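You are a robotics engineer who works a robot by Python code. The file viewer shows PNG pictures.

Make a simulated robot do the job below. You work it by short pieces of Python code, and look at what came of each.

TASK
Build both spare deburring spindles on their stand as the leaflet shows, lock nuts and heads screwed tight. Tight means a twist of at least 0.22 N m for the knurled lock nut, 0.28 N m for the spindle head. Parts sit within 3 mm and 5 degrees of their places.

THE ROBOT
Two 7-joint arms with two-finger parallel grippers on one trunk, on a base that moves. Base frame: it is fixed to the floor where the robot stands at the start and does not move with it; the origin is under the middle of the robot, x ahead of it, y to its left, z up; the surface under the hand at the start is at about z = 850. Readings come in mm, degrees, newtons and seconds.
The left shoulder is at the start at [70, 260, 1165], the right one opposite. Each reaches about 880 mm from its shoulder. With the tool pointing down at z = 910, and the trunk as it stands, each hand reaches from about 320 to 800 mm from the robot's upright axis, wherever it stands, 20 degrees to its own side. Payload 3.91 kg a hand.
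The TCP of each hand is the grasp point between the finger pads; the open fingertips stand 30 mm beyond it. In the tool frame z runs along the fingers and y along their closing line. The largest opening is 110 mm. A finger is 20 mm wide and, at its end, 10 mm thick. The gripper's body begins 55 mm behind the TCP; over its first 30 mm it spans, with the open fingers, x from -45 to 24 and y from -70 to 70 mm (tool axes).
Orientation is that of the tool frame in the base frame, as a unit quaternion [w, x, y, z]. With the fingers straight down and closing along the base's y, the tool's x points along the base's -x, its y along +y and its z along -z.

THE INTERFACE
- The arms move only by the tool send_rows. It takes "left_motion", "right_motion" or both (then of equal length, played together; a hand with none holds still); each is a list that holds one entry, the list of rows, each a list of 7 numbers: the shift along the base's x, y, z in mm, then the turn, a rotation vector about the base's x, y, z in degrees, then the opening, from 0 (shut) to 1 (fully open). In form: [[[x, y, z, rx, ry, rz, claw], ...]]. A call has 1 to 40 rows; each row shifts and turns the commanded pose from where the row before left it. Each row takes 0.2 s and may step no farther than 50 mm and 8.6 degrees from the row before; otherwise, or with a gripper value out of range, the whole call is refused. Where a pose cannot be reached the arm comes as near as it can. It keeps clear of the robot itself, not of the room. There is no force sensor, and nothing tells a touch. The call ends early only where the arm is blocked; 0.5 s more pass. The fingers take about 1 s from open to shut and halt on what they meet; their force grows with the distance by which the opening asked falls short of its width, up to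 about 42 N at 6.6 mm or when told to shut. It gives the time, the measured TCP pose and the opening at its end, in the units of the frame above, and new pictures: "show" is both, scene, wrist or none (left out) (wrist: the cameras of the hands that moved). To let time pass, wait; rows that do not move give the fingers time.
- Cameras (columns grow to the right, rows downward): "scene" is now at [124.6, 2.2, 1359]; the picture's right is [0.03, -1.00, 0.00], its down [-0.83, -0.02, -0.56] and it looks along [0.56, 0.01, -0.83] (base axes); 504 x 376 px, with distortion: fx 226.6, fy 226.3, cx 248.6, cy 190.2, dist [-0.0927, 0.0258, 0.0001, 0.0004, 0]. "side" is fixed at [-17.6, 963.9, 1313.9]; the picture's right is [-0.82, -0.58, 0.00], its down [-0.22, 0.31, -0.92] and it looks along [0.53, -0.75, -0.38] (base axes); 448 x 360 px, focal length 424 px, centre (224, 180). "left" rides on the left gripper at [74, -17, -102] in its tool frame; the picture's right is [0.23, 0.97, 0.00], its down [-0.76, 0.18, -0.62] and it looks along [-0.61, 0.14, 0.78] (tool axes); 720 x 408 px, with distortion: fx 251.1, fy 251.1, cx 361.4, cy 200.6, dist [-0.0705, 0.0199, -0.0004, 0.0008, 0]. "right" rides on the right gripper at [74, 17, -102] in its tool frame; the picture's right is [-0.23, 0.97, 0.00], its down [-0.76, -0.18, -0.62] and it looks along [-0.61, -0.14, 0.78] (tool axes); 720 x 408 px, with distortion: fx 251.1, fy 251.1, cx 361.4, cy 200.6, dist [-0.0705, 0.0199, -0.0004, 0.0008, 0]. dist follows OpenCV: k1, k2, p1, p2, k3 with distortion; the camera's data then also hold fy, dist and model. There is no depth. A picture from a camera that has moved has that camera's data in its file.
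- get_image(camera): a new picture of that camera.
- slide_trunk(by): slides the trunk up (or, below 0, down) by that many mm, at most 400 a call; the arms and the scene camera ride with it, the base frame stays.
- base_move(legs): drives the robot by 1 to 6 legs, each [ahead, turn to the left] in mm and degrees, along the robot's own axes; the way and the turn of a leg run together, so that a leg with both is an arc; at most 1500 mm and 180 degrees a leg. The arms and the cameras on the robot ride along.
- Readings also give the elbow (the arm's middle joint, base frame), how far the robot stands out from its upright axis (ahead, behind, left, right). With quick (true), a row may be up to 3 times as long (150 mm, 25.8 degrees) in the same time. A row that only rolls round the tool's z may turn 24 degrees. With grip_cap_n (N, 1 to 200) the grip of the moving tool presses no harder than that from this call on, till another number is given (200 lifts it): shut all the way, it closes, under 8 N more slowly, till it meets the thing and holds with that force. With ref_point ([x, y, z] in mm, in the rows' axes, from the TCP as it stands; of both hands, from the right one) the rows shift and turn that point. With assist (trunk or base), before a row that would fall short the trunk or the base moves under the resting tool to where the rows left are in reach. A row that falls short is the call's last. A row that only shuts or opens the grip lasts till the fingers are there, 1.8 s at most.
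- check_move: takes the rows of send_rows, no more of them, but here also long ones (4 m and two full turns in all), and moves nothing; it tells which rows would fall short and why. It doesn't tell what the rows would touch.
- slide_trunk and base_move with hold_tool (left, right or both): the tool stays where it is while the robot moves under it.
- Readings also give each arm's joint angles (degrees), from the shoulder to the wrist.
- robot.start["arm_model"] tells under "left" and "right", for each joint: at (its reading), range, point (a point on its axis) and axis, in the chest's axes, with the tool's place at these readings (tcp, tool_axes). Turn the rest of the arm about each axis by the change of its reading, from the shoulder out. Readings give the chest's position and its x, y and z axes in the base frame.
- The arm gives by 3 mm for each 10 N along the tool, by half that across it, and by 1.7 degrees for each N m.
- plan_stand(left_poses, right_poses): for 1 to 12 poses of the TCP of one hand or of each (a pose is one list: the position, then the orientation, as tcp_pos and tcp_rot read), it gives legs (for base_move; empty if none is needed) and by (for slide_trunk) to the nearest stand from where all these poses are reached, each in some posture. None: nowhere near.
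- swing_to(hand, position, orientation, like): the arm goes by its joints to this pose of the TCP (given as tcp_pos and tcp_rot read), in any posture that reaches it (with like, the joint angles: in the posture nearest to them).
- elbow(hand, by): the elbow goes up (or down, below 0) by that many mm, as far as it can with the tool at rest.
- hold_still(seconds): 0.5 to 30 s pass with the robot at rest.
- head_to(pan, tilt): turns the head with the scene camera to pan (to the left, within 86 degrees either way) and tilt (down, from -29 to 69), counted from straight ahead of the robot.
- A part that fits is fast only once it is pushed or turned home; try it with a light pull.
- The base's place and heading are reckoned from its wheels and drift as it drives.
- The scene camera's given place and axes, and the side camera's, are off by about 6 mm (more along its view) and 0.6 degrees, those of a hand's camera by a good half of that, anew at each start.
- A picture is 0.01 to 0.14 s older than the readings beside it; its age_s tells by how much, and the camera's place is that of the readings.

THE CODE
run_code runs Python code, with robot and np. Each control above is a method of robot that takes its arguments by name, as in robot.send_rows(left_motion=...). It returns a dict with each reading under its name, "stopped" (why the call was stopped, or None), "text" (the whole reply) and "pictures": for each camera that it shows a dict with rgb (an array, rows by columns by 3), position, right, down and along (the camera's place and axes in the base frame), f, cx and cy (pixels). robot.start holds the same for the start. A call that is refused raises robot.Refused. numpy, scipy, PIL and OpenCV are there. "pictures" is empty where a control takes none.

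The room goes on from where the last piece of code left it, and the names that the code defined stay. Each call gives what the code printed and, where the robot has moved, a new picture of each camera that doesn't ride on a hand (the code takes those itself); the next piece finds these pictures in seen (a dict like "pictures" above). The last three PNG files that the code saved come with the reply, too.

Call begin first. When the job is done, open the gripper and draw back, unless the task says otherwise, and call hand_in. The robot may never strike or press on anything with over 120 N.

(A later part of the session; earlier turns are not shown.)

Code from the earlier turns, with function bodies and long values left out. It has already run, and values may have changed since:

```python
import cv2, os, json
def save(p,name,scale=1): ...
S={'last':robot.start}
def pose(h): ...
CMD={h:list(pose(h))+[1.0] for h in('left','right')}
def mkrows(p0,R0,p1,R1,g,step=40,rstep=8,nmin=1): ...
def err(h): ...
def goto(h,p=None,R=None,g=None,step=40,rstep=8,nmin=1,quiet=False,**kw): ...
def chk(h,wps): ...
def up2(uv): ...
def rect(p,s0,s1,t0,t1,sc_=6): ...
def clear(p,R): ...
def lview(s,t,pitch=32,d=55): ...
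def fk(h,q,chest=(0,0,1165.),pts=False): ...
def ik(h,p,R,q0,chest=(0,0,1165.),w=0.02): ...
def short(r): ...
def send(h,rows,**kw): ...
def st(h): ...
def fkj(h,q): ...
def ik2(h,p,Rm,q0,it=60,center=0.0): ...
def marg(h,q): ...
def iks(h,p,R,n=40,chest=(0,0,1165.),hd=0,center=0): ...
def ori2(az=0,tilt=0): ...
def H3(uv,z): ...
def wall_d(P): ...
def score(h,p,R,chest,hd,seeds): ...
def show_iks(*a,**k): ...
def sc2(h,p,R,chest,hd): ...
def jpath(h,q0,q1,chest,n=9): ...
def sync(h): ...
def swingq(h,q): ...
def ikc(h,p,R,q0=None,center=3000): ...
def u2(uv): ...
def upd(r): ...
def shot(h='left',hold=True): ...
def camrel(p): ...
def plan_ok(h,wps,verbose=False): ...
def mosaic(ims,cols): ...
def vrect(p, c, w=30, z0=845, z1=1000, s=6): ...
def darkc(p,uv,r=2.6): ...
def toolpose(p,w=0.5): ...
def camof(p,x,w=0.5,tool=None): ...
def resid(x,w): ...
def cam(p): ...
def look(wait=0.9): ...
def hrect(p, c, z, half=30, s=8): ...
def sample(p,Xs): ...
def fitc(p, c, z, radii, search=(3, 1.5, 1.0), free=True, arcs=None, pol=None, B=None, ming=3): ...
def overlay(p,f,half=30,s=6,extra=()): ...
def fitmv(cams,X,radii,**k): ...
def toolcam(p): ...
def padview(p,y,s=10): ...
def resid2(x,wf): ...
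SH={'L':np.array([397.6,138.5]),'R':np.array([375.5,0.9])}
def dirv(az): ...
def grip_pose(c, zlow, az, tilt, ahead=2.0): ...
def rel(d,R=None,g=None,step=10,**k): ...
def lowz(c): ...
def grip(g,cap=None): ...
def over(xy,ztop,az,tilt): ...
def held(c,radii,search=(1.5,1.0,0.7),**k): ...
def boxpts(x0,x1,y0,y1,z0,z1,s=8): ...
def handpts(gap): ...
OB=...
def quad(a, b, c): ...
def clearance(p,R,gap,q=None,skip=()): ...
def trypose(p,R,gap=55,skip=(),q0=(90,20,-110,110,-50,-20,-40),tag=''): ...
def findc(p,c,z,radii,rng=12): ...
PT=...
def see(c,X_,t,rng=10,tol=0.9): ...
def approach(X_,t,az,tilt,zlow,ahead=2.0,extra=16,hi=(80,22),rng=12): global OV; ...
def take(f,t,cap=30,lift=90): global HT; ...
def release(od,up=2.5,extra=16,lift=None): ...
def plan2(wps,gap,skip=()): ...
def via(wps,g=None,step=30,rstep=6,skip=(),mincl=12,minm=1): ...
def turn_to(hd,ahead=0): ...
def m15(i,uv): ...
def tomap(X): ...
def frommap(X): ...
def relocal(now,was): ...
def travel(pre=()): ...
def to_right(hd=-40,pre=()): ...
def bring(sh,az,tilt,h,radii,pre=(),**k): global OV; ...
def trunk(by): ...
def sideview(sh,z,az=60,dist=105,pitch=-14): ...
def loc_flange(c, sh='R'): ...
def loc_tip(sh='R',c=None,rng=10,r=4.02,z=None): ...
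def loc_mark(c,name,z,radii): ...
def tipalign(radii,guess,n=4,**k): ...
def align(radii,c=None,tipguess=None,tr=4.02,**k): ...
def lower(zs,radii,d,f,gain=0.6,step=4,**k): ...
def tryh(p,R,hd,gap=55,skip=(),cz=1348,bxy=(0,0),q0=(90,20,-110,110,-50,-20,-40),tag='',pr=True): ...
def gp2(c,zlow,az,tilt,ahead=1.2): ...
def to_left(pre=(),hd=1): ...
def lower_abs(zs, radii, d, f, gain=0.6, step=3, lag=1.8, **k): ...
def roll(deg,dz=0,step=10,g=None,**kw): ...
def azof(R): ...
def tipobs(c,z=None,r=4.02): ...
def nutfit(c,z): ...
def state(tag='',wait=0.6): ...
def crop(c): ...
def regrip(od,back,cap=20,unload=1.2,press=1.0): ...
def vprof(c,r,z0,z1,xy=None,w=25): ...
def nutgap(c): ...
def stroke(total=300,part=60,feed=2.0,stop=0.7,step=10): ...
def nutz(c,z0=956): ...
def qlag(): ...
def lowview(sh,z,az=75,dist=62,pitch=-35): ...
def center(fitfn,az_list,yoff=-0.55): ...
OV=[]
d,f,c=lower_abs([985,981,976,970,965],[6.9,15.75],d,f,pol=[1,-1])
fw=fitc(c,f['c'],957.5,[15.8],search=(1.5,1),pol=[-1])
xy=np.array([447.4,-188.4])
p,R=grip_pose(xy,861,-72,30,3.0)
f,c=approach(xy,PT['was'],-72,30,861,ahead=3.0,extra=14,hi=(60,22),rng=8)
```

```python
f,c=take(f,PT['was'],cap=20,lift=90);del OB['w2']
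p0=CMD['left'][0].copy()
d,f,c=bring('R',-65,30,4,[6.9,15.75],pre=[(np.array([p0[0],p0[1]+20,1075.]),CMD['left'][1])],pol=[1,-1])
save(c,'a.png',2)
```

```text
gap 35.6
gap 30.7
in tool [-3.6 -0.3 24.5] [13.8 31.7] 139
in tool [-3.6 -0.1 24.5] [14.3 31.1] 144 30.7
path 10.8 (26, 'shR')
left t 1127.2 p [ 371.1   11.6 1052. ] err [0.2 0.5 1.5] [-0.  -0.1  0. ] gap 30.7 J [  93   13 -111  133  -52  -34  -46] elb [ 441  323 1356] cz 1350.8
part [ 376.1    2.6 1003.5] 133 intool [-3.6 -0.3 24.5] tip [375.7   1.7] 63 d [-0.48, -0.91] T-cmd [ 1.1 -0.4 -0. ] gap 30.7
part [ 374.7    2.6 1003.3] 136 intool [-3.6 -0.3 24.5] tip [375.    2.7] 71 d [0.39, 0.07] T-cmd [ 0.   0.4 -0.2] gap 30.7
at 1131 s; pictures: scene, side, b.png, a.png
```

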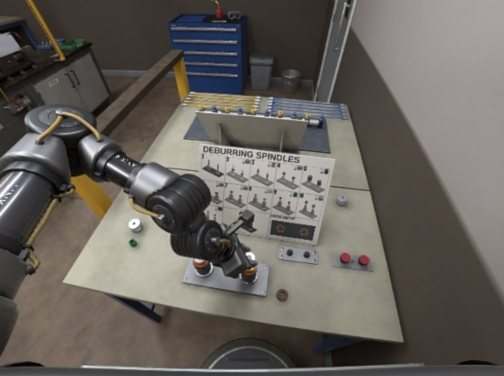

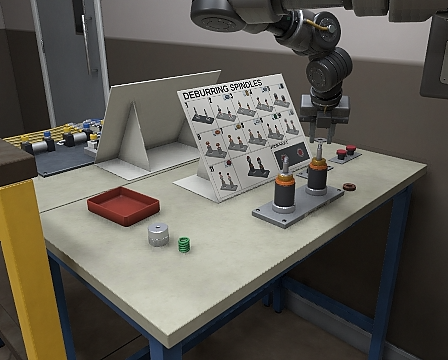

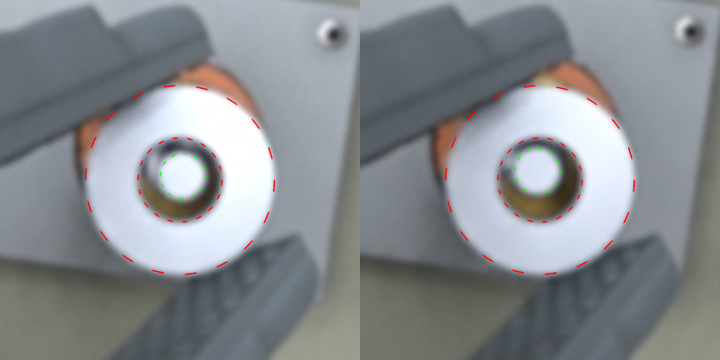

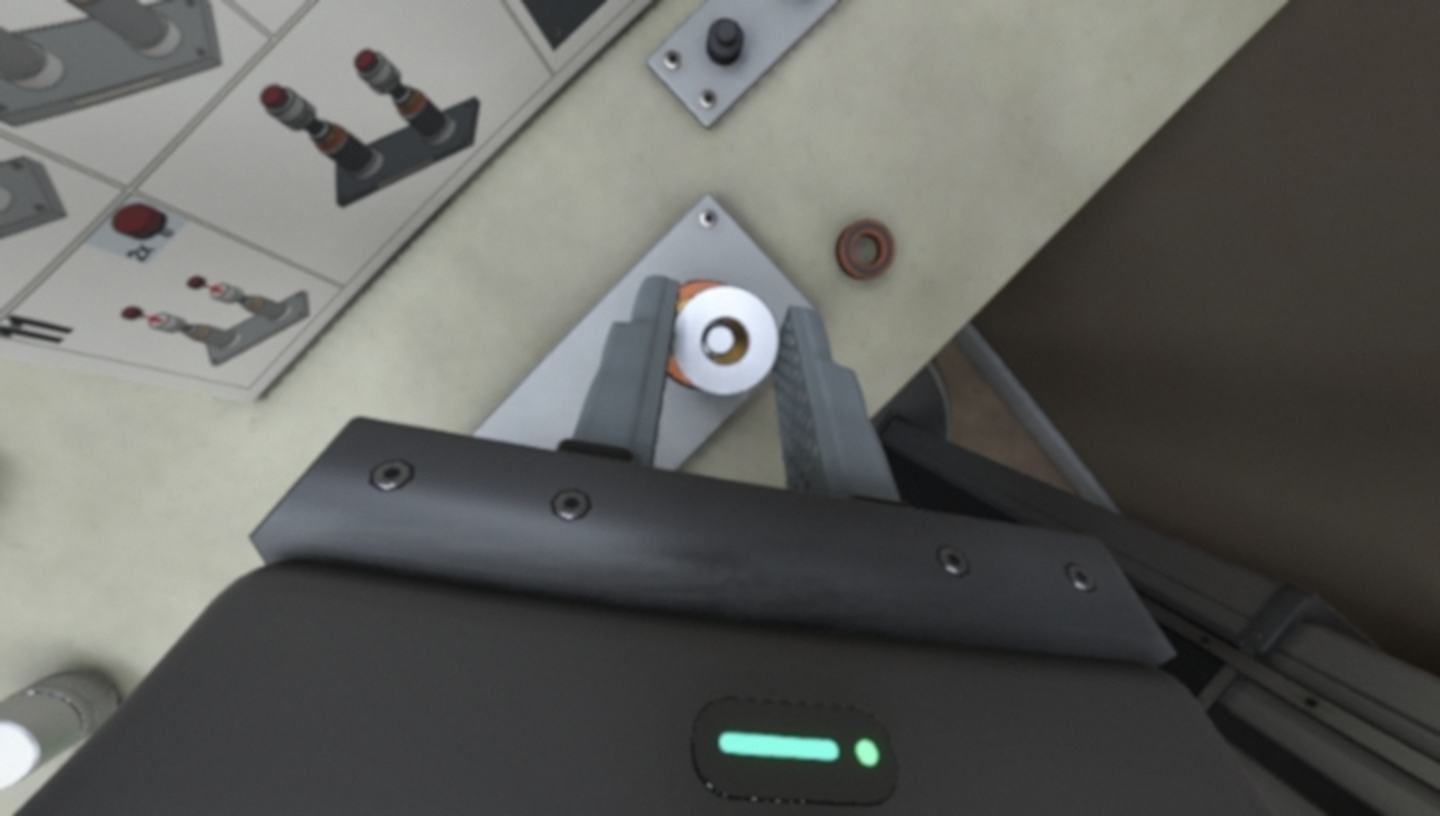

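```python
OV=[]
d,f,c=lower_abs([995,988,982,976,969,963],[6.9,15.75],d,f,lag=2.5,pol=[1,-1])
save(mosaic(OV,3),'b.png')
```

```text
part [375.4   2.  995.9] 138 intool [-3.6 -0.3 24.5] tip [374.4   1.7] 53 d [-1.04, -0.32] T-cmd [ 0.5 -0.3  0.7] gap 30.7
part [375.2   2.7 989. ] 138 intool [-3.6 -0.3 24.5] tip [374.7   2.6] 54 d [-0.51, -0.06] T-cmd [0.9 0.6 0.8] gap 30.7
part [374.7   2.6 982. ] 135 intool [-3.6 -0.3 24.5] tip [374.5   3. ] 72 d [-0.18, 0.44] T-cmd [ 0.8  0.5 -0.2] gap 30.7
part [375.5   1.6 976.5] 129 intool [-3.6 -0.2 24.5] tip [375.8   1.7] 72 d [0.27, 0.1] T-cmd [ 1.7 -0.7  0.3] gap 30.7
part [374.7   2.7 968.9] 111 intool [-3.6 -0.3 24.5] tip [374.7   2.7] 72 d [0.06, -0.01] T-cmd [ 0.7  0.3 -0.3] gap 30.7
part [374.9   2.5 962.1] 109 intool [-3.6 -0.2 24.5] tip [375.1   2.7] 72 d [0.21, 0.21] T-cmd [ 0.9  0.1 -1.1] gap 30.7
at 1142 s; pictures: scene, side, b.png
```

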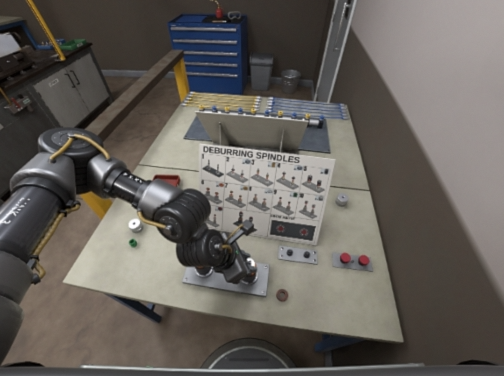

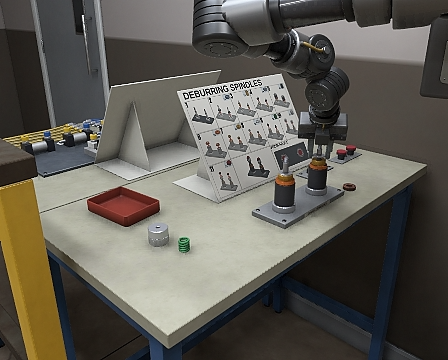

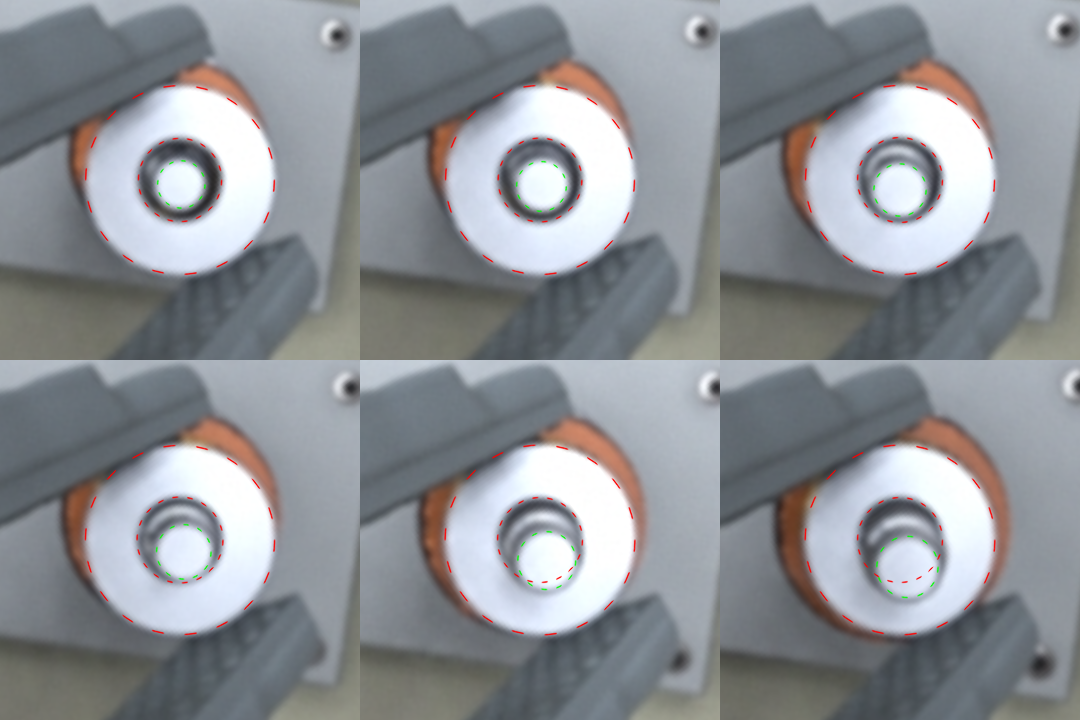

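```python
grip(46/110);c=look()
fw=fitc(c,f['c'],957.5,[15.8],search=(1.5,1),pol=[-1]);print(fw['c'],fw['r'],fw['n'])
rel([0,0,25],step=8,quiet=True);rel([0,0,1075-CMD['left'][0][2]],step=25)
OB['ntR'][3]=958
xy=frommap(OB['sprA'])
for az in(60,40,20,0,-20,-40,-60,-80):
    p,R=grip_pose(xy,862,az,30,2.0)
    trypose(p,R,40,skip=('sprA',),tag='%d'%(az));trypose(p+[0,0,100],R,40,skip=('sprA',),tag='     up')
```

```text
gap 46.1
[375.1   2.6 957.5] [15.5] 58
left t 1145.6 p [ 371.7   10.9 1076.6] err [1.8 0.4 1.6] [0.  0.  0.1] gap 46.1 J [  97   13 -110  135  -52  -32  -43] elb [ 442  318 1386] cz 1352.2
60 [481. 395. 893.] marg 8 [  75   38 -116   99  -76  -42   38] [(11, 'headA'), (68, 'table'), (114, 'shL')]
     up [481. 395. 993.] marg 0 [  91   38 -121  113  -84  -32   50] [(80, 'headA'), (159, 'tray'), (168, 'table')]
40 [478. 397. 893.] marg 21 [  72   47 -112  106  -63  -51    8] [(19, 'headA'), (68, 'table'), (122, 'spL')]
     up [478. 397. 993.] marg 6 [  89   47 -117  119  -78  -42   25] [(84, 'headA'), (157, 'shL'), (162, 'tray')]
20 [477. 399. 893.] marg 35 [  62   58 -101  109  -42  -51  -36] [(27, 'headA'), (68, 'table'), (136, 'spL')]
     up [477. 399. 993.] marg 22 [  85   58 -112  121  -62  -45  -13] [(88, 'headA'), (163, 'shL'), (167, 'tray')]
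0 [477. 402. 893.] marg 35 [ 58  64 -99 109 -27 -40 -68] [(30, 'headA'), (68, 'table'), (148, 'tray')]
     up [477. 402. 993.] marg 23 [  75   68 -101  121  -47  -38  -52] [(89, 'headA'), (168, 'table'), (175, 'tray')]
-20 [477. 405. 893.] marg 39 [ 58  67 -99 105 -23 -24 -90] [(22, 'headA'), (68, 'table'), (139, 'tray')]
     up [477. 405. 993.] marg 27 [ 73  73 -98 117 -39 -24 -79] [(85, 'headA'), (167, 'tray'), (168, 'table')]
-40 [478. 407. 893.] marg 45 [  61   67 -100   99  -25   -8 -109] [(13, 'headA'), (68, 'table'), (131, 'tray')]
     up [478. 407. 993.] marg 33 [  74   73  -99  111  -39   -8 -101] [(81, 'headA'), (161, 'tray'), (168, 'table')]
-60 [481. 409. 893.] marg 44 [  65   64 -103   91  -30    7 -127] [(10, 'headA'), (68, 'table'), (128, 'tray')]
     up [481. 409. 993.] marg 41 [  78   71 -101  103  -43    7 -120] [(78, 'headA'), (159, 'tray'), (168, 'table')]
-80 [483. 410. 893.] marg 28 [  72   59 -111   82  -36   20 -144] [(10, 'headA'), (68, 'table'), (122, 'tray')]
     up [483. 410. 993.] marg 32 [  84   66 -108   94  -48   20 -140] [(77, 'headA'), (157, 'tray'), (163, 'rail')]
at 1146 s; pictures: scene, side
```

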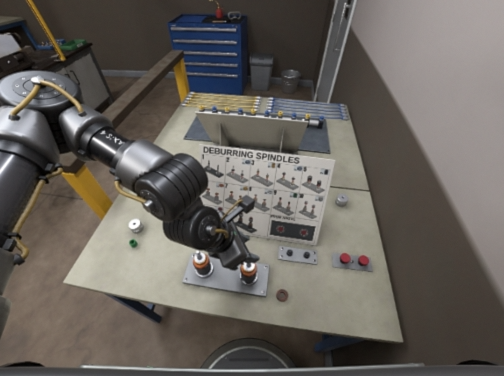

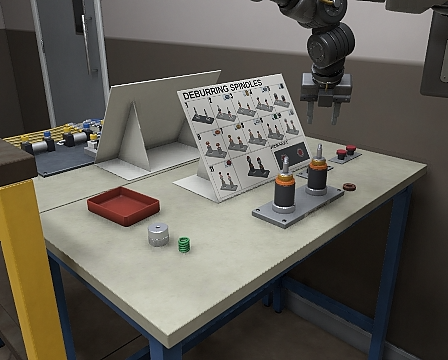

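```python
xy=frommap(OB['sprA']);p,R=grip_pose(xy,862,5,30,2.0)
via([(np.array([450,100,1090.]),ori2(-50,30)),(np.array([490,300,1080.]),ori2(-15,30)),(p+[0,0,120],R),(p+[0,0,55],R)],g=60/110)
V1=look()
via([(np.array([xy[0]+10,xy[1],945.]),ori2(5,0))],g=70/110);V2=look()
save(np.vstack([V1['rgb'],V2['rgb']]),'b.png',1.5)
save(np.vstack([np.hstack([hrect(V1,xy,875,30,8),hrect(V2,xy,875,30,8),vrect(V2,xy,30,835,895,8)])]),'a.png')
```

```text
path 9.4 (44, 'sprA')
left t 1150.0 p [477.7 401.8 947.1] err [ 1.1  0.5 -0.9] [ 0.2 -0.   0.1] gap 60.0 J [  84   62 -123  117  -33  -41  -47] elb [ 266  586 1315] cz 1350.5
path 20.2 (44, 'sprA')
left t 1152.4 p [495.8 401.6 945.2] err [ 0.9 -0.5  0.2] [ 0.1 -0.2  0. ] gap 69.9 J [  90   48 -121   94  -59   -3  -40] elb [ 340  527 1333] cz 1350.4
at 1153 s; pictures: scene, side, b.png, a.png
```

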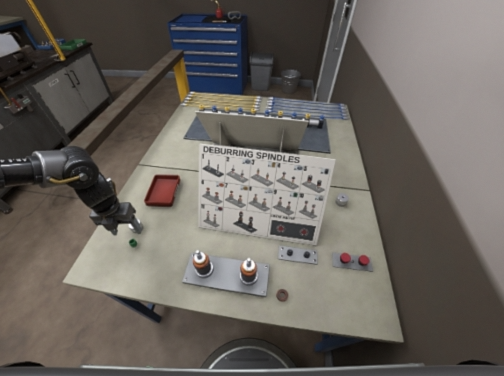

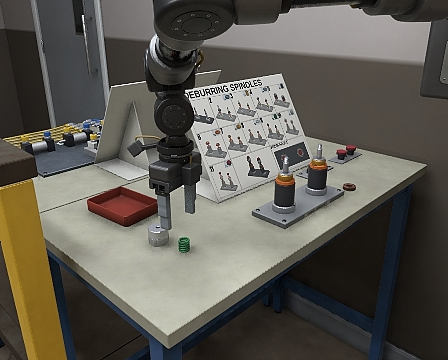

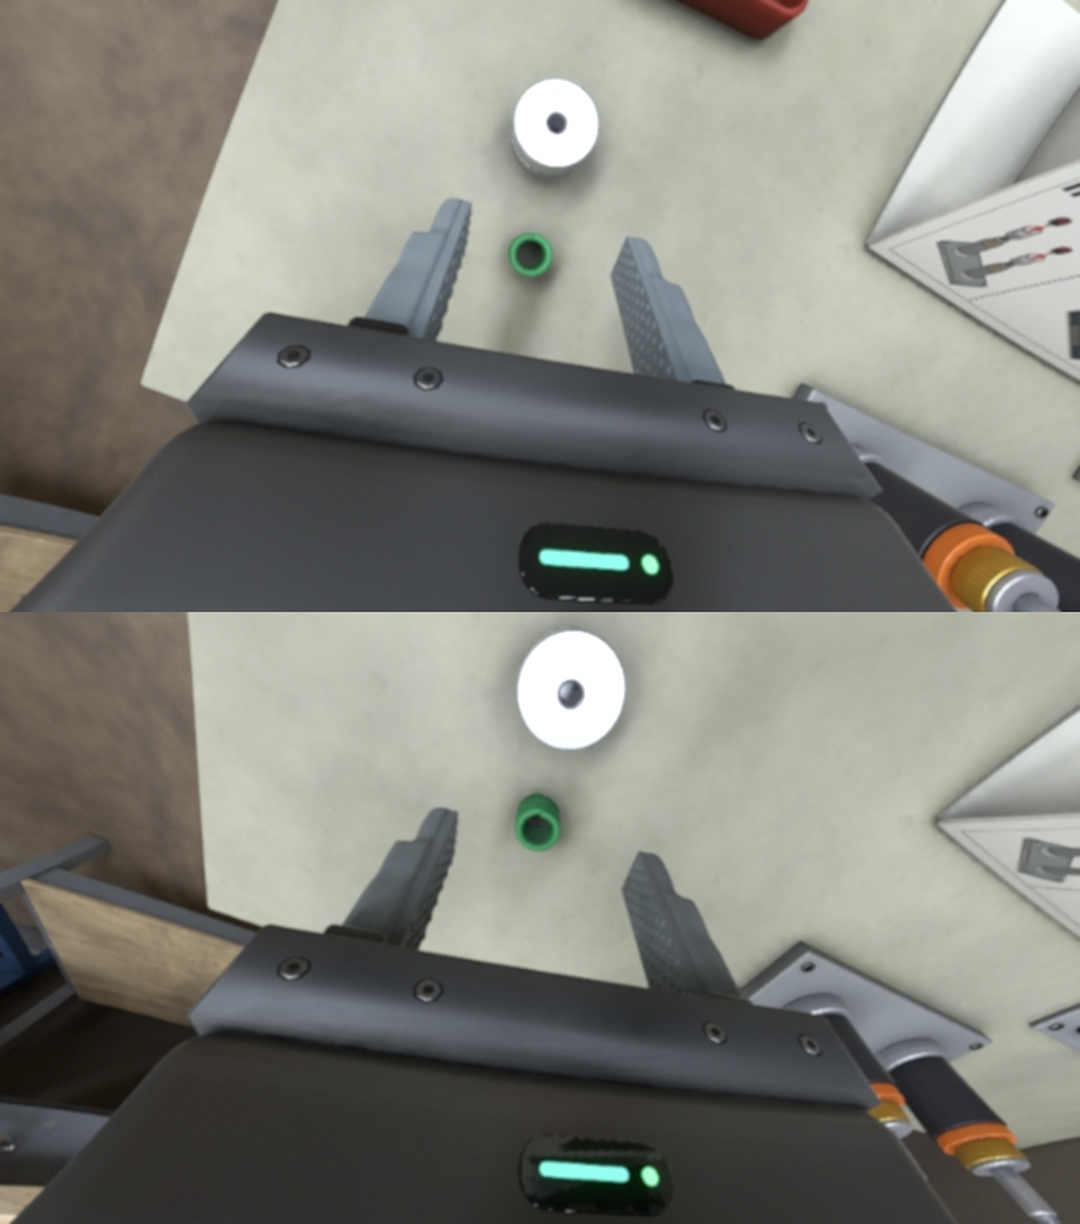

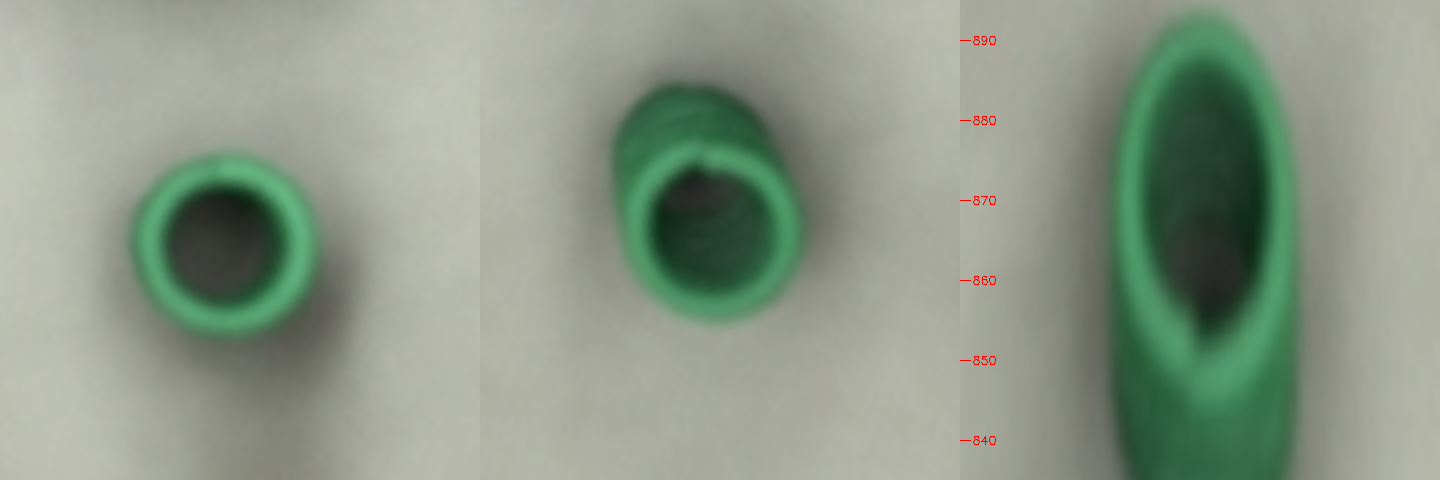

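```python
PG=[(-0.3,1,0),(1,-0.6,0.3)]
for z in(870,872,874,876,878):
    a=[fitc(v,xy+[0,1],z,[7.5,11.3],search=(2.5,1.5,1),pol=[(0,1,0),None]) for v in(V1,V2)]
    print(z,[(np.round(x['c'][:2],1).tolist(),np.round(x['r'],1).tolist(),x['n']) for x in a])
hxy=frommap(OB['headA'])
X1,s_=findc(V2,hxy,884.5,[4.6,20.7],8)
Xh,rh,e,fs=fitmv([V1,V2],X1,[4.6,20.7],search=(2,1.2,0.8));print(Xh,rh,e,[(f_['r'],f_['n']) for f_ in fs])
save(np.hstack([overlay(V1,a[0],s=8),overlay(V2,a[1],s=8),overlay(V1,fs[0],s=8)]),'a.png')
sd=robot.get_image(camera='side')['pictures']['side'];save(cv2.resize(sd['rgb'][215:265,140:200],None,fx=12,fy=12,interpolation=cv2.INTER_CUBIC),'b.png')
```

```text
870 [([484.1, 403.5], [8.0, 12.1], 106), ([483.4, 402.3], [8.1, 11.5], 97)]
872 [([484.1, 403.7], [7.9, 12.0], 107), ([484.3, 402.6], [8.0, 11.2], 97)]
874 [([484.1, 403.9], [7.9, 11.9], 107), ([485.3, 402.8], [8.0, 11.1], 102)]
876 [([484.1, 404.1], [7.8, 11.8], 107), ([486.2, 403.1], [7.9, 10.9], 95)]
878 [([484.2, 404.2], [7.7, 11.6], 108), ([486.0, 402.6], [6.5, 10.0], 57)]
[548.9 410.2 883.7] [ 5.  20.5] [0.6437902373307004, 0.8114244944779508] [(array([ 4.9, 20.6]), 144), (array([ 5.1, 20.5]), 144)]
at 1153 s; pictures: a.png, b.png
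```

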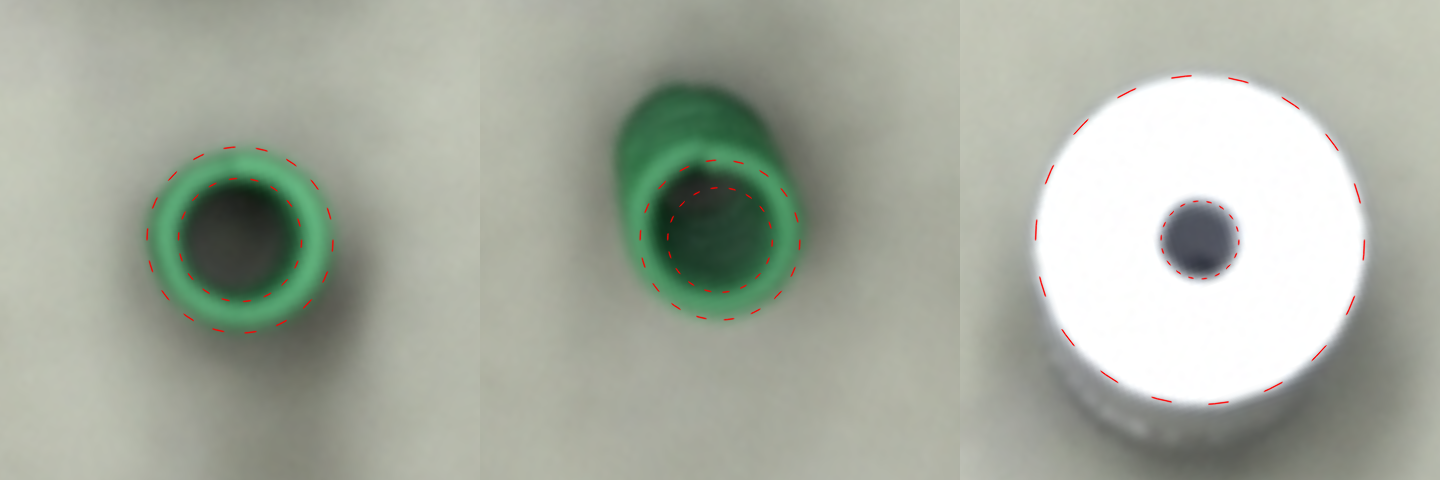

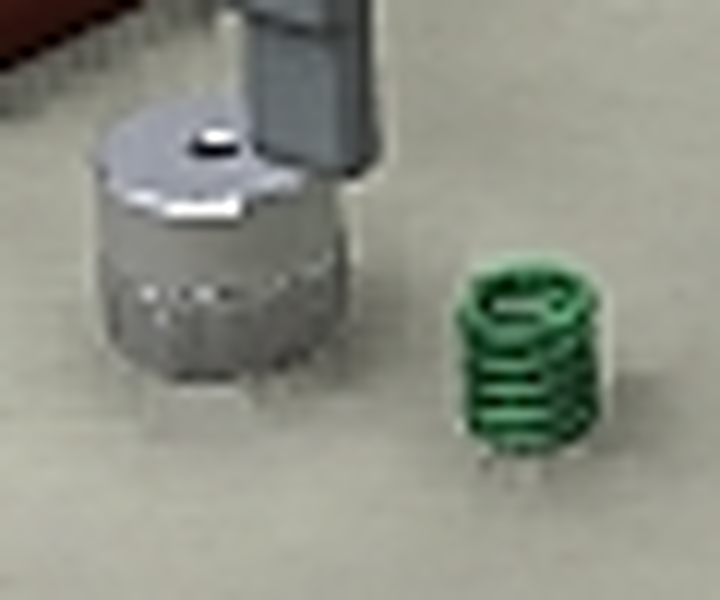

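```python
PT['spr']=dict(z=872.3,r=[7.9,11.7],od=23,pol=[(0,1,0),(1,0,1)])
xy=np.array([484.1,403.6]);p,R=grip_pose(xy,858,5,30,3.0)
via([(p+[0,0,55],R)],g=40/110)
f,c=approach(xy,PT['spr'],5,30,858,ahead=3.0,extra=17,hi=(50,24),rng=8)
save(np.hstack(OV[-3:]),'a.png');save(c,'b.png',2)
```

```text
path 27.7 (42, 'sprA')
left t 1154.9 p [475.7 404.9 944.4] err [0.9 2.1 0.4] [ 0.1 -0.2  0.3] gap 46.1 J [  82   63 -121  116  -33  -42  -49] elb [ 257  588 1308] cz 1350.4
  seen [485.5 404.  872.3] score 0.74 d [15.8 24. ] n 131 T-cmd [2.6 0.4 0.6]
  seen [484.7 403.7 872.3] score 0.66 d [16.4 24. ] n 102 T-cmd [ 1.1 -0.1  0.4]
  seen [484.1 403.5 872.3] score 0.66 d [16.2 23.8] n 100 T-cmd [ 1.   0.6 -0.5]
  to go [-0.5 -0.8  0.8]
  seen [484.6 403.6 872.3] score 0.66 d [16.3 23.7] n 103 T-cmd [1.9 0.8 0.1]
  to go [-0.5 -0.1 -0.2]
at 1162 s; pictures: scene, side, a.png, b.png
```

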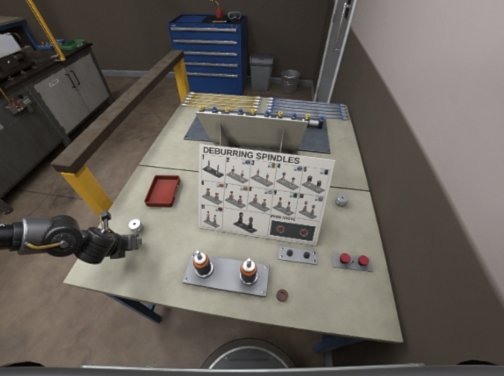

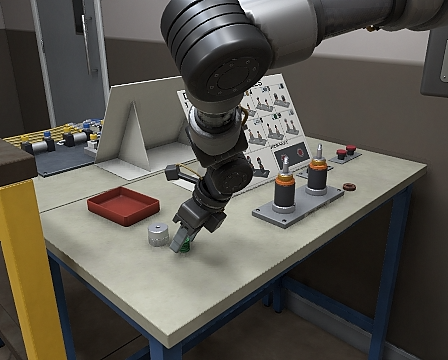

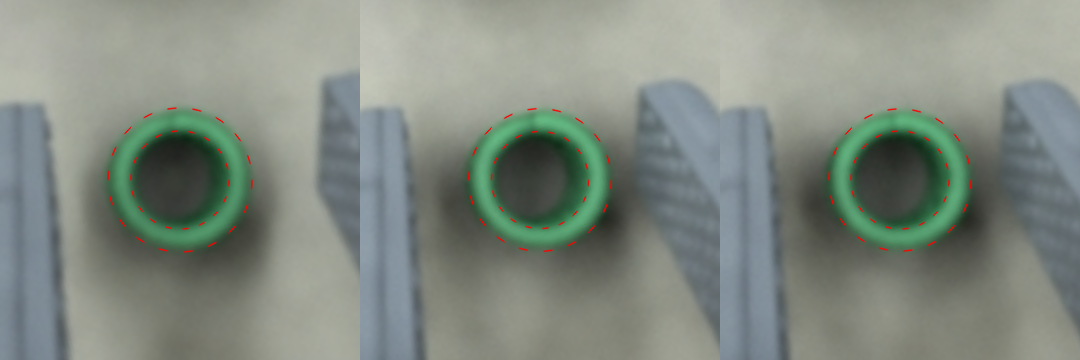

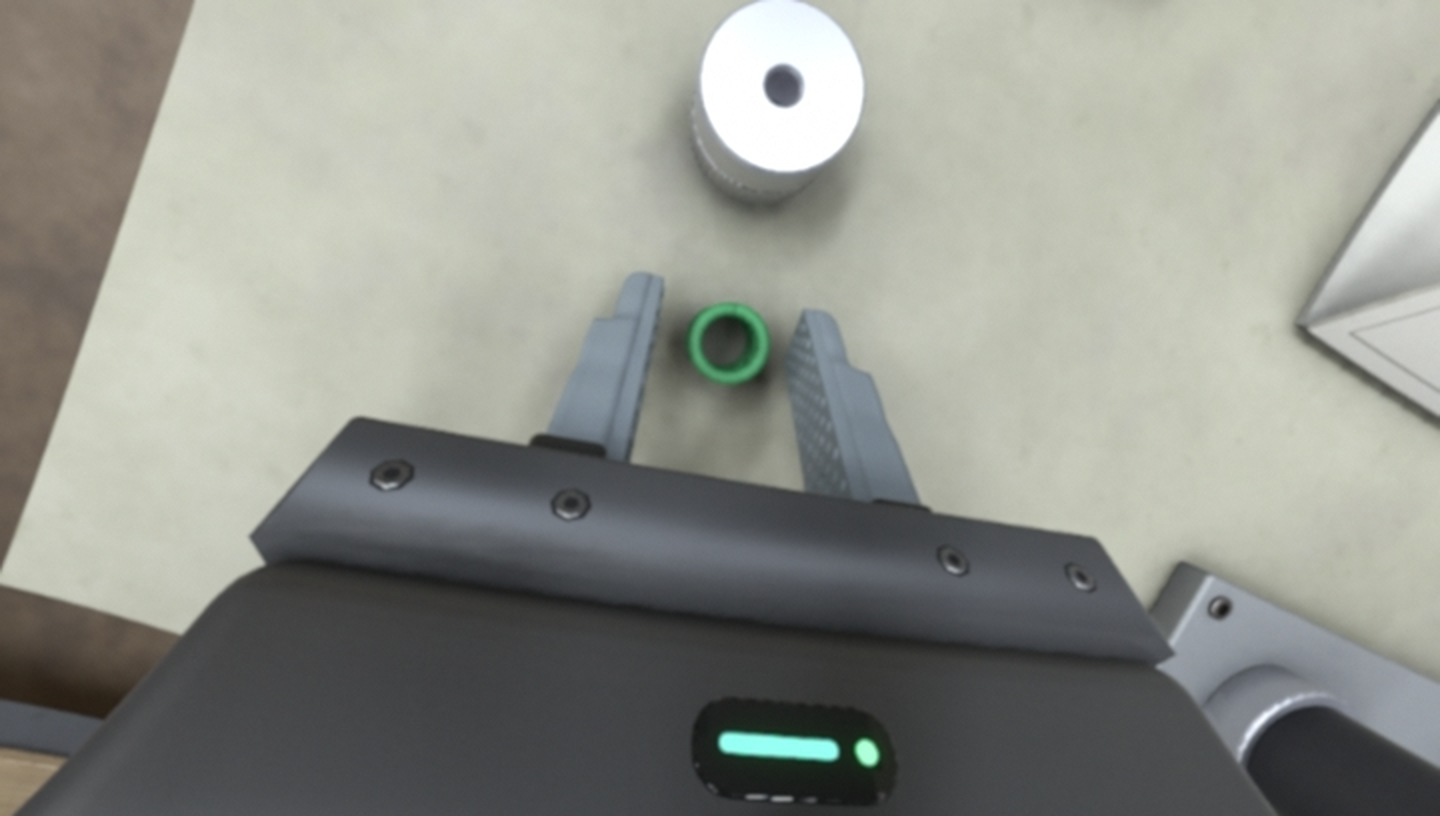

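```python
PG=[(-0.4,1,0),(1,-1,0)]
ff=fitc(c,f['c'],872.3,[8,11.5],search=(1.4,0.9),pol=PG);print(ff['c'],ff['r'],ff['n'])
PT['spr']=dict(z=872.3,r=list(ff['r']),od=23,pol=PG)
f,c=take(ff,PT['spr'],cap=15,lift=90);del OB['sprA']
save(c,'a.png',2)
```

```text
[484.6 403.5 872.3] [ 8.1 11.5] 137
gap 27.0
gap 23.0
in tool [-0.8 -0.5 19.8] [16.3 22.9] 127
in tool [-0.7 -0.6 19.9] [16.4 22.4] 102 22.9
at 1168 s; pictures: scene, side, b.png, a.png
```

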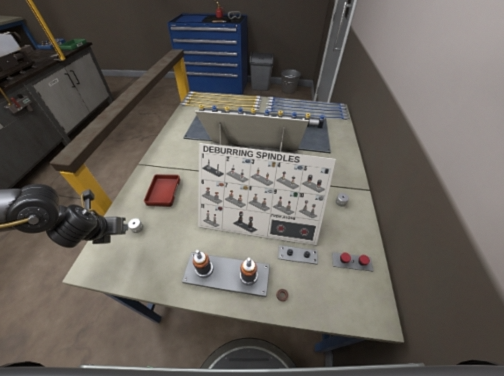

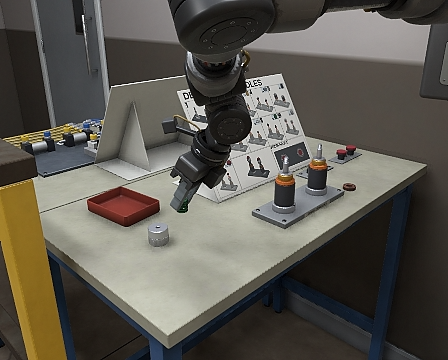

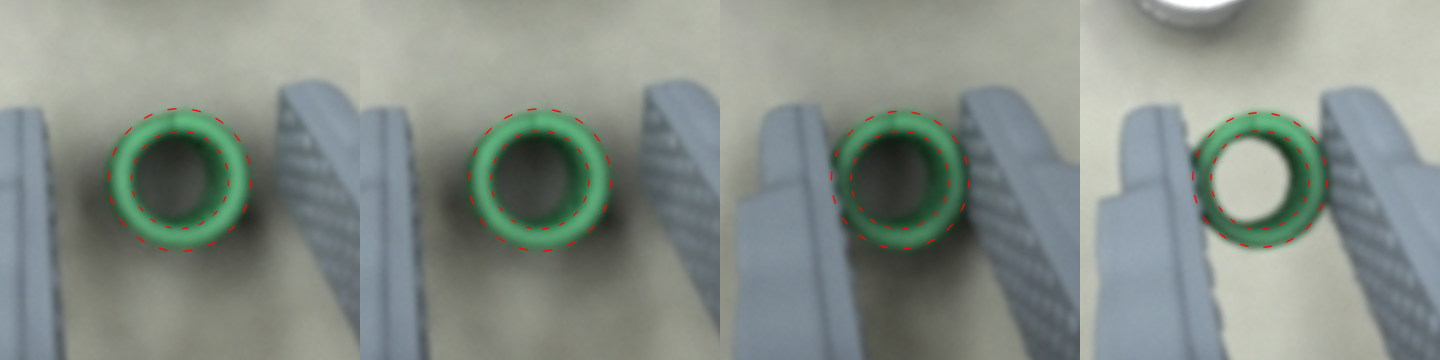

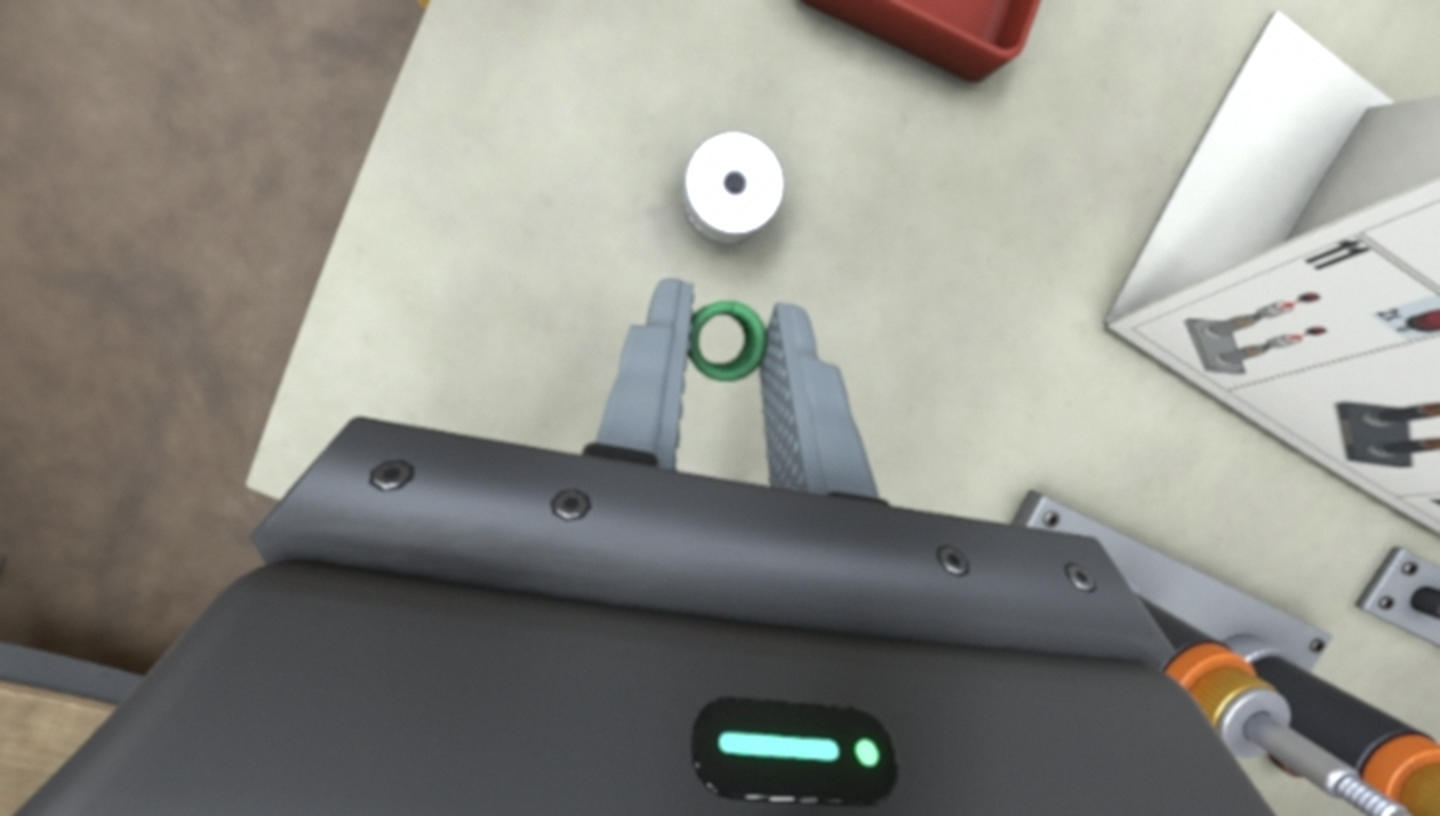

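```python
p0=CMD['left'][0].copy()
RS=[8.15,11.3]
d,f,c=bring('L',-80,30,23,RS,pre=[(np.array([p0[0],p0[1],1085.]),CMD['left'][1]),(np.array([470,270,1090.]),ori2(-50,30))],pol=PG)
save(c,'a.png',2)
```

```text
path 9.7 (39, 'shL')
left t 1172.6 p [ 395.   150.4 1063.7] err [ 0.9  0.7 -0.4] [-0.2 -0.2 -0.2] gap 22.9 J [  94   44 -111  134  -44  -13  -89] elb [ 357  507 1364] cz 1349.5
part [ 396.9  139.9 1022.7] 98 intool [-0.9 -0.6 19.8] tip [396.1 140.7] 72 d [-0.74, 0.83] T-cmd [ 0.5 -0.8  0.1] gap 22.9
part [ 396.4  141.9 1023.2] 95 intool [-0.8 -0.8 19.8] tip [396.3 141.6] 72 d [-0.04, -0.28] T-cmd [0.5 0.5 0.7] gap 22.9
at 1176 s; pictures: scene, side, b.png, a.png
```

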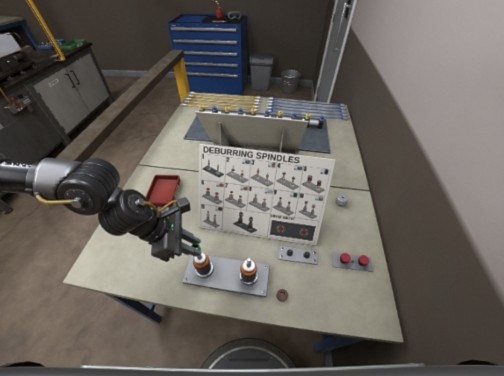

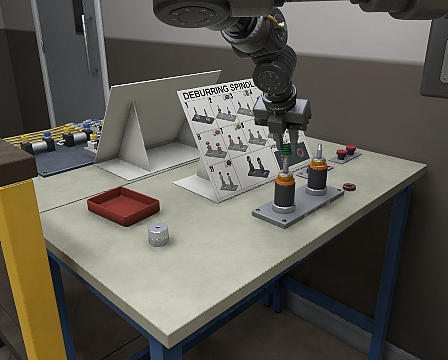

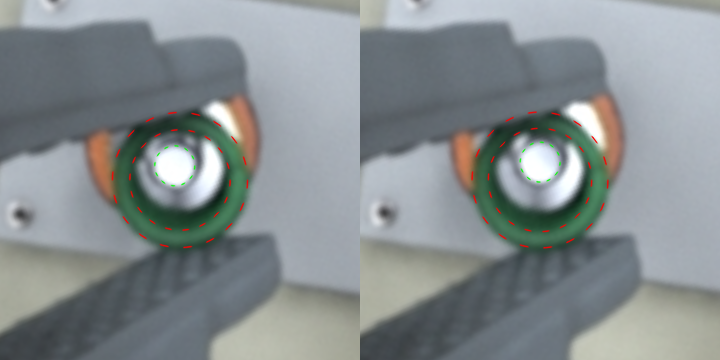

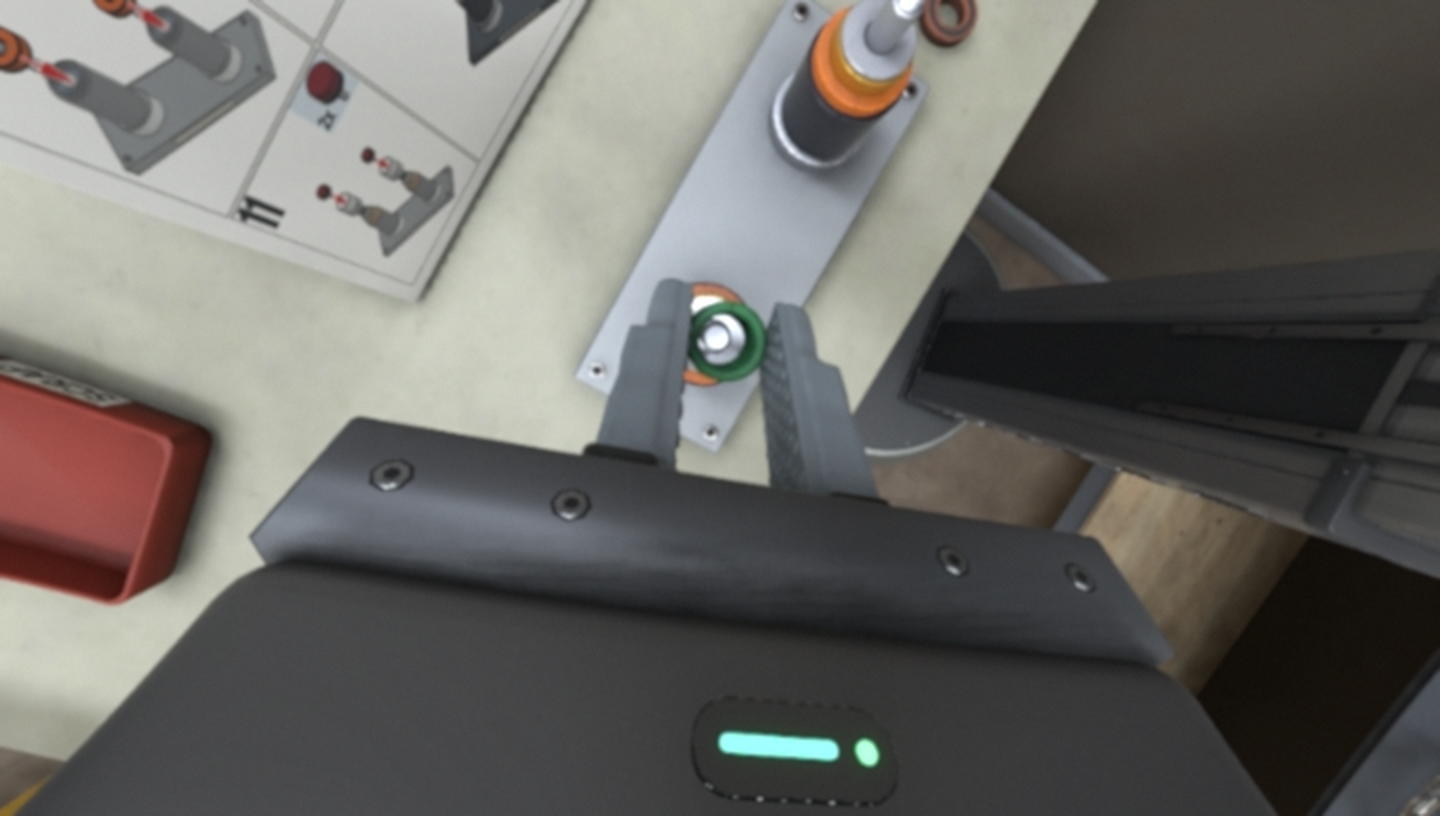

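```python
OV=[]
d,f,c=lower_abs([1012,1003,996,988,982.5,980.5],RS,d,f,lag=2.5,pol=PG)
save(mosaic(OV,3),'b.png')
```

```text
part [ 396.9  141.9 1012. ] 95 intool [-0.8 -0.6 19.8] tip [396.5 141.2] 72 d [-0.38, -0.72] T-cmd [1.2 0.8 0.7] gap 22.9
part [ 397.   141.1 1002.5] 104 intool [-0.8 -0.6 19.8] tip [396.8 141. ] 69 d [-0.22, -0.14] T-cmd [1.5 0.4 0.2] gap 22.9
part [396.1 141.7 996.2] 106 intool [-0.8 -0.6 19.8] tip [396.6 141. ] 72 d [0.53, -0.68] T-cmd [0.7 1.  0.9] gap 22.9
part [396.7 141.6 988.1] 102 intool [-0.9 -0.6 19.8] tip [396.7 141. ] 47 d [-0.05, -0.58] T-cmd [1.  1.3 0.8] gap 22.9
part [395.4 141.1 983.1] 108 intool [-1.  -0.6 19.7] tip [395.7 141. ] 52 d [0.32, -0.07] T-cmd [-0.2  1.   1.3] gap 22.9
part [396.8 141.5 981.2] 102 intool [-1.  -0.3 19.7] tip [396.3 141.6] 58 d [-0.56, 0.06] T-cmd [1.3 1.5 1.4] gap 22.9
at 1187 s; pictures: scene, side, b.png
```

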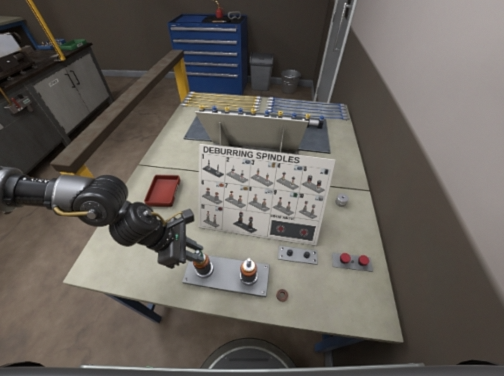

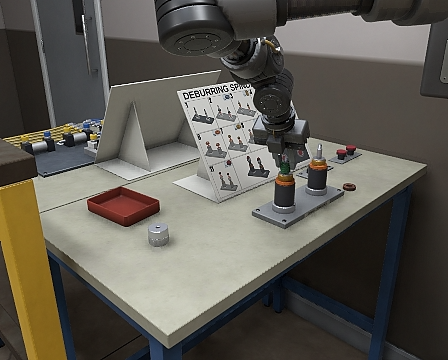

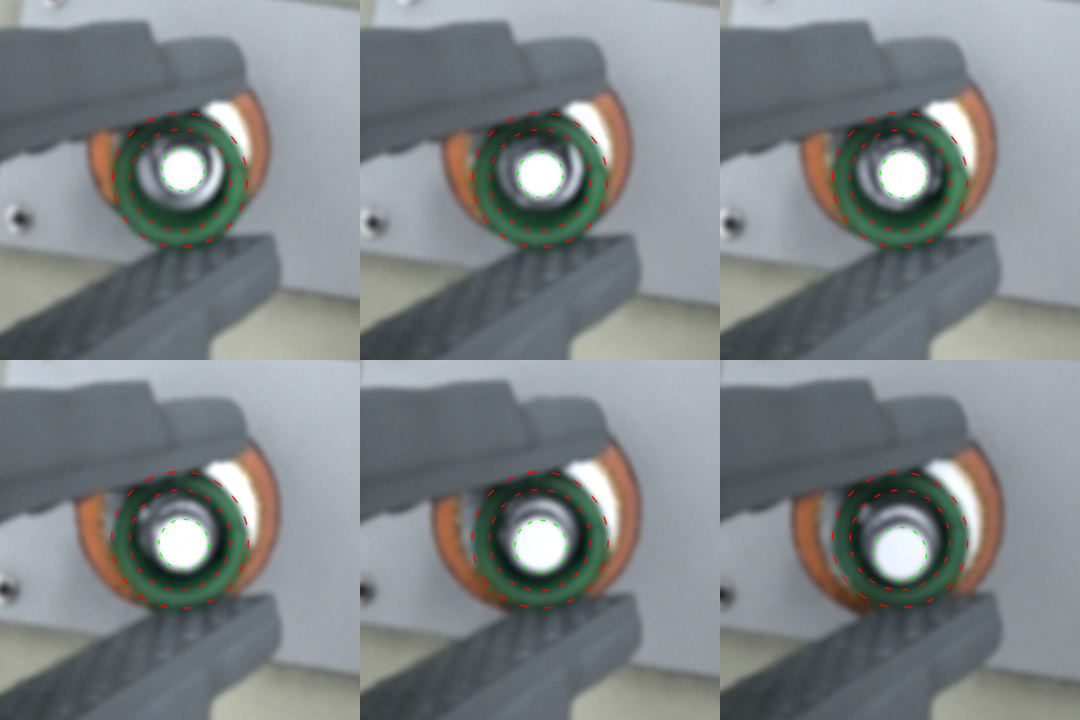

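```python
grip(40/110);c=look()
rel([0,0,25],step=8,quiet=True);rel([0,0,1085-CMD['left'][0][2]],step=25)
OB['sgL']=[*SH['L'],12,982]
print(S['last']['stands out'])
import time
t0=time.time();res=[]
xyB=np.array(OB['sprB'][:2])
for hd in(-30,-45,-60):
  for cz in(1270,1350):
    for az in(-100,-70,-40,-10,20,80):
      for tilt in(0,15,30):
        p,R=grip_pose(xyB,858,az,tilt,3.0)
        o=tryh(p,R,hd,40,skip=('sprB',),cz=cz,pr=False,q0=(60,20,-110,60,-50,-20,az-hd-40))
        res.append((min(o[0]*2,o[2][0][0]),hd,cz,az,tilt,o))
res.sort(key=lambda x:-x[0])
for r in res[:20]: print(r)
print(time.time()-t0)
```

```text
gap 39.8
left t 1190.9 p [ 394.4  148.8 1085.5] err [ 0.8 -0.   0.5] [-0.2 -0.2  0.1] gap 39.8 J [  98   44 -111  136  -44  -11  -86] elb [ 355  507 1383] cz 1351.4
[449.0, 284.0, 580.0, 324.0]
(31, -60, 1350, -100, 0, (28, array([  74,   58, -110,   64,  -56,    6, -121]), [(31, 'leaf'), (31, 'leaf2'), (93, 'table')]))
(30, -60, 1350, -70, 0, (27, array([  74,   58, -108,   64,  -57,    6,  -91]), [(30, 'leaf'), (31, 'leaf2'), (93, 'table')]))
(30, -60, 1350, 20, 0, (27, array([  73,   58, -107,   64,  -57,    5,   -2]), [(30, 'leaf'), (31, 'leaf2'), (93, 'table')]))
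(30, -60, 1350, 80, 0, (26, array([  73,   58, -107,   64,  -58,    5,   58]), [(30, 'leaf'), (31, 'leaf2'), (93, 'table')]))
(27, -60, 1350, -40, 0, (27, array([  73,   58, -108,   64,  -57,    6,  -62]), [(27, 'leaf2'), (30, 'leaf'), (93, 'table')]))
(25, -60, 1350, -10, 0, (27, array([  73,   58, -108,   64,  -57,    6,  -32]), [(25, 'leaf2'), (30, 'leaf'), (93, 'table')]))
(24, -60, 1270, -100, 0, (18, array([  87,   63, -112,   73,  -66,    5, -118]), [(24, 'leaf'), (31, 'leaf2'), (93, 'table')]))
(24, -60, 1350, 80, 15, (15, array([  75,   47, -114,   53,  -69,    4,   59]), [(24, 'leaf'), (33, 'leaf2'), (81, 'table')]))
(23, -60, 1270, -70, 0, (18, array([  86,   63, -111,   73,  -66,    5,  -89]), [(23, 'leaf'), (31, 'leaf2'), (93, 'table')]))
(23, -60, 1270, -40, 0, (18, array([  86,   63, -110,   73,  -66,    5,  -59]), [(23, 'leaf'), (27, 'leaf2'), (93, 'table')]))
(23, -60, 1270, -10, 0, (18, array([  86,   63, -110,   73,  -66,    5,  -29]), [(23, 'leaf'), (25, 'leaf2'), (93, 'table')]))
(23, -60, 1270, 20, 0, (17, array([  86,   63, -110,   73,  -67,    5,    1]), [(23, 'leaf'), (31, 'leaf2'), (93, 'table')]))
(23, -60, 1350, -100, 15, (41, array([  68,   67, -103,   69,  -43,   12, -124]), [(23, 'leaf'), (32, 'leaf2'), (81, 'table')]))
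(22, -60, 1270, 80, 0, (17, array([  85,   63, -109,   73,  -67,    5,   61]), [(22, 'leaf'), (31, 'leaf2'), (93, 'table')]))
(14, -45, 1350, -100, 0, (27, array([  78,   29, -120,   40,  -57,   19, -125]), [(14, 'leaf'), (31, 'leaf2'), (93, 'table')]))
(13, -45, 1350, -70, 0, (26, array([  77,   29, -118,   39,  -58,   18,  -97]), [(13, 'leaf'), (31, 'leaf2'), (93, 'table')]))
(13, -45, 1350, -40, 0, (25, array([  77,   29, -117,   39,  -59,   17,  -67]), [(13, 'leaf'), (27, 'leaf2'), (93, 'table')]))
(13, -45, 1350, -10, 0, (25, array([  77,   29, -117,   39,  -59,   17,  -37]), [(13, 'leaf'), (25, 'leaf2'), (93, 'table')]))
(13, -45, 1350, 20, 0, (25, array([  77,   29, -117,   39,  -59,   17,   -8]), [(13, 'leaf'), (31, 'leaf2'), (93, 'table')]))
(13, -45, 1350, 80, 0, (25, array([  77,   29, -116,   39,  -59,   17,   52]), [(13, 'leaf'), (31, 'leaf2'), (93, 'table')]))
1.8702294826507568
at 1191 s; pictures: scene, side
```

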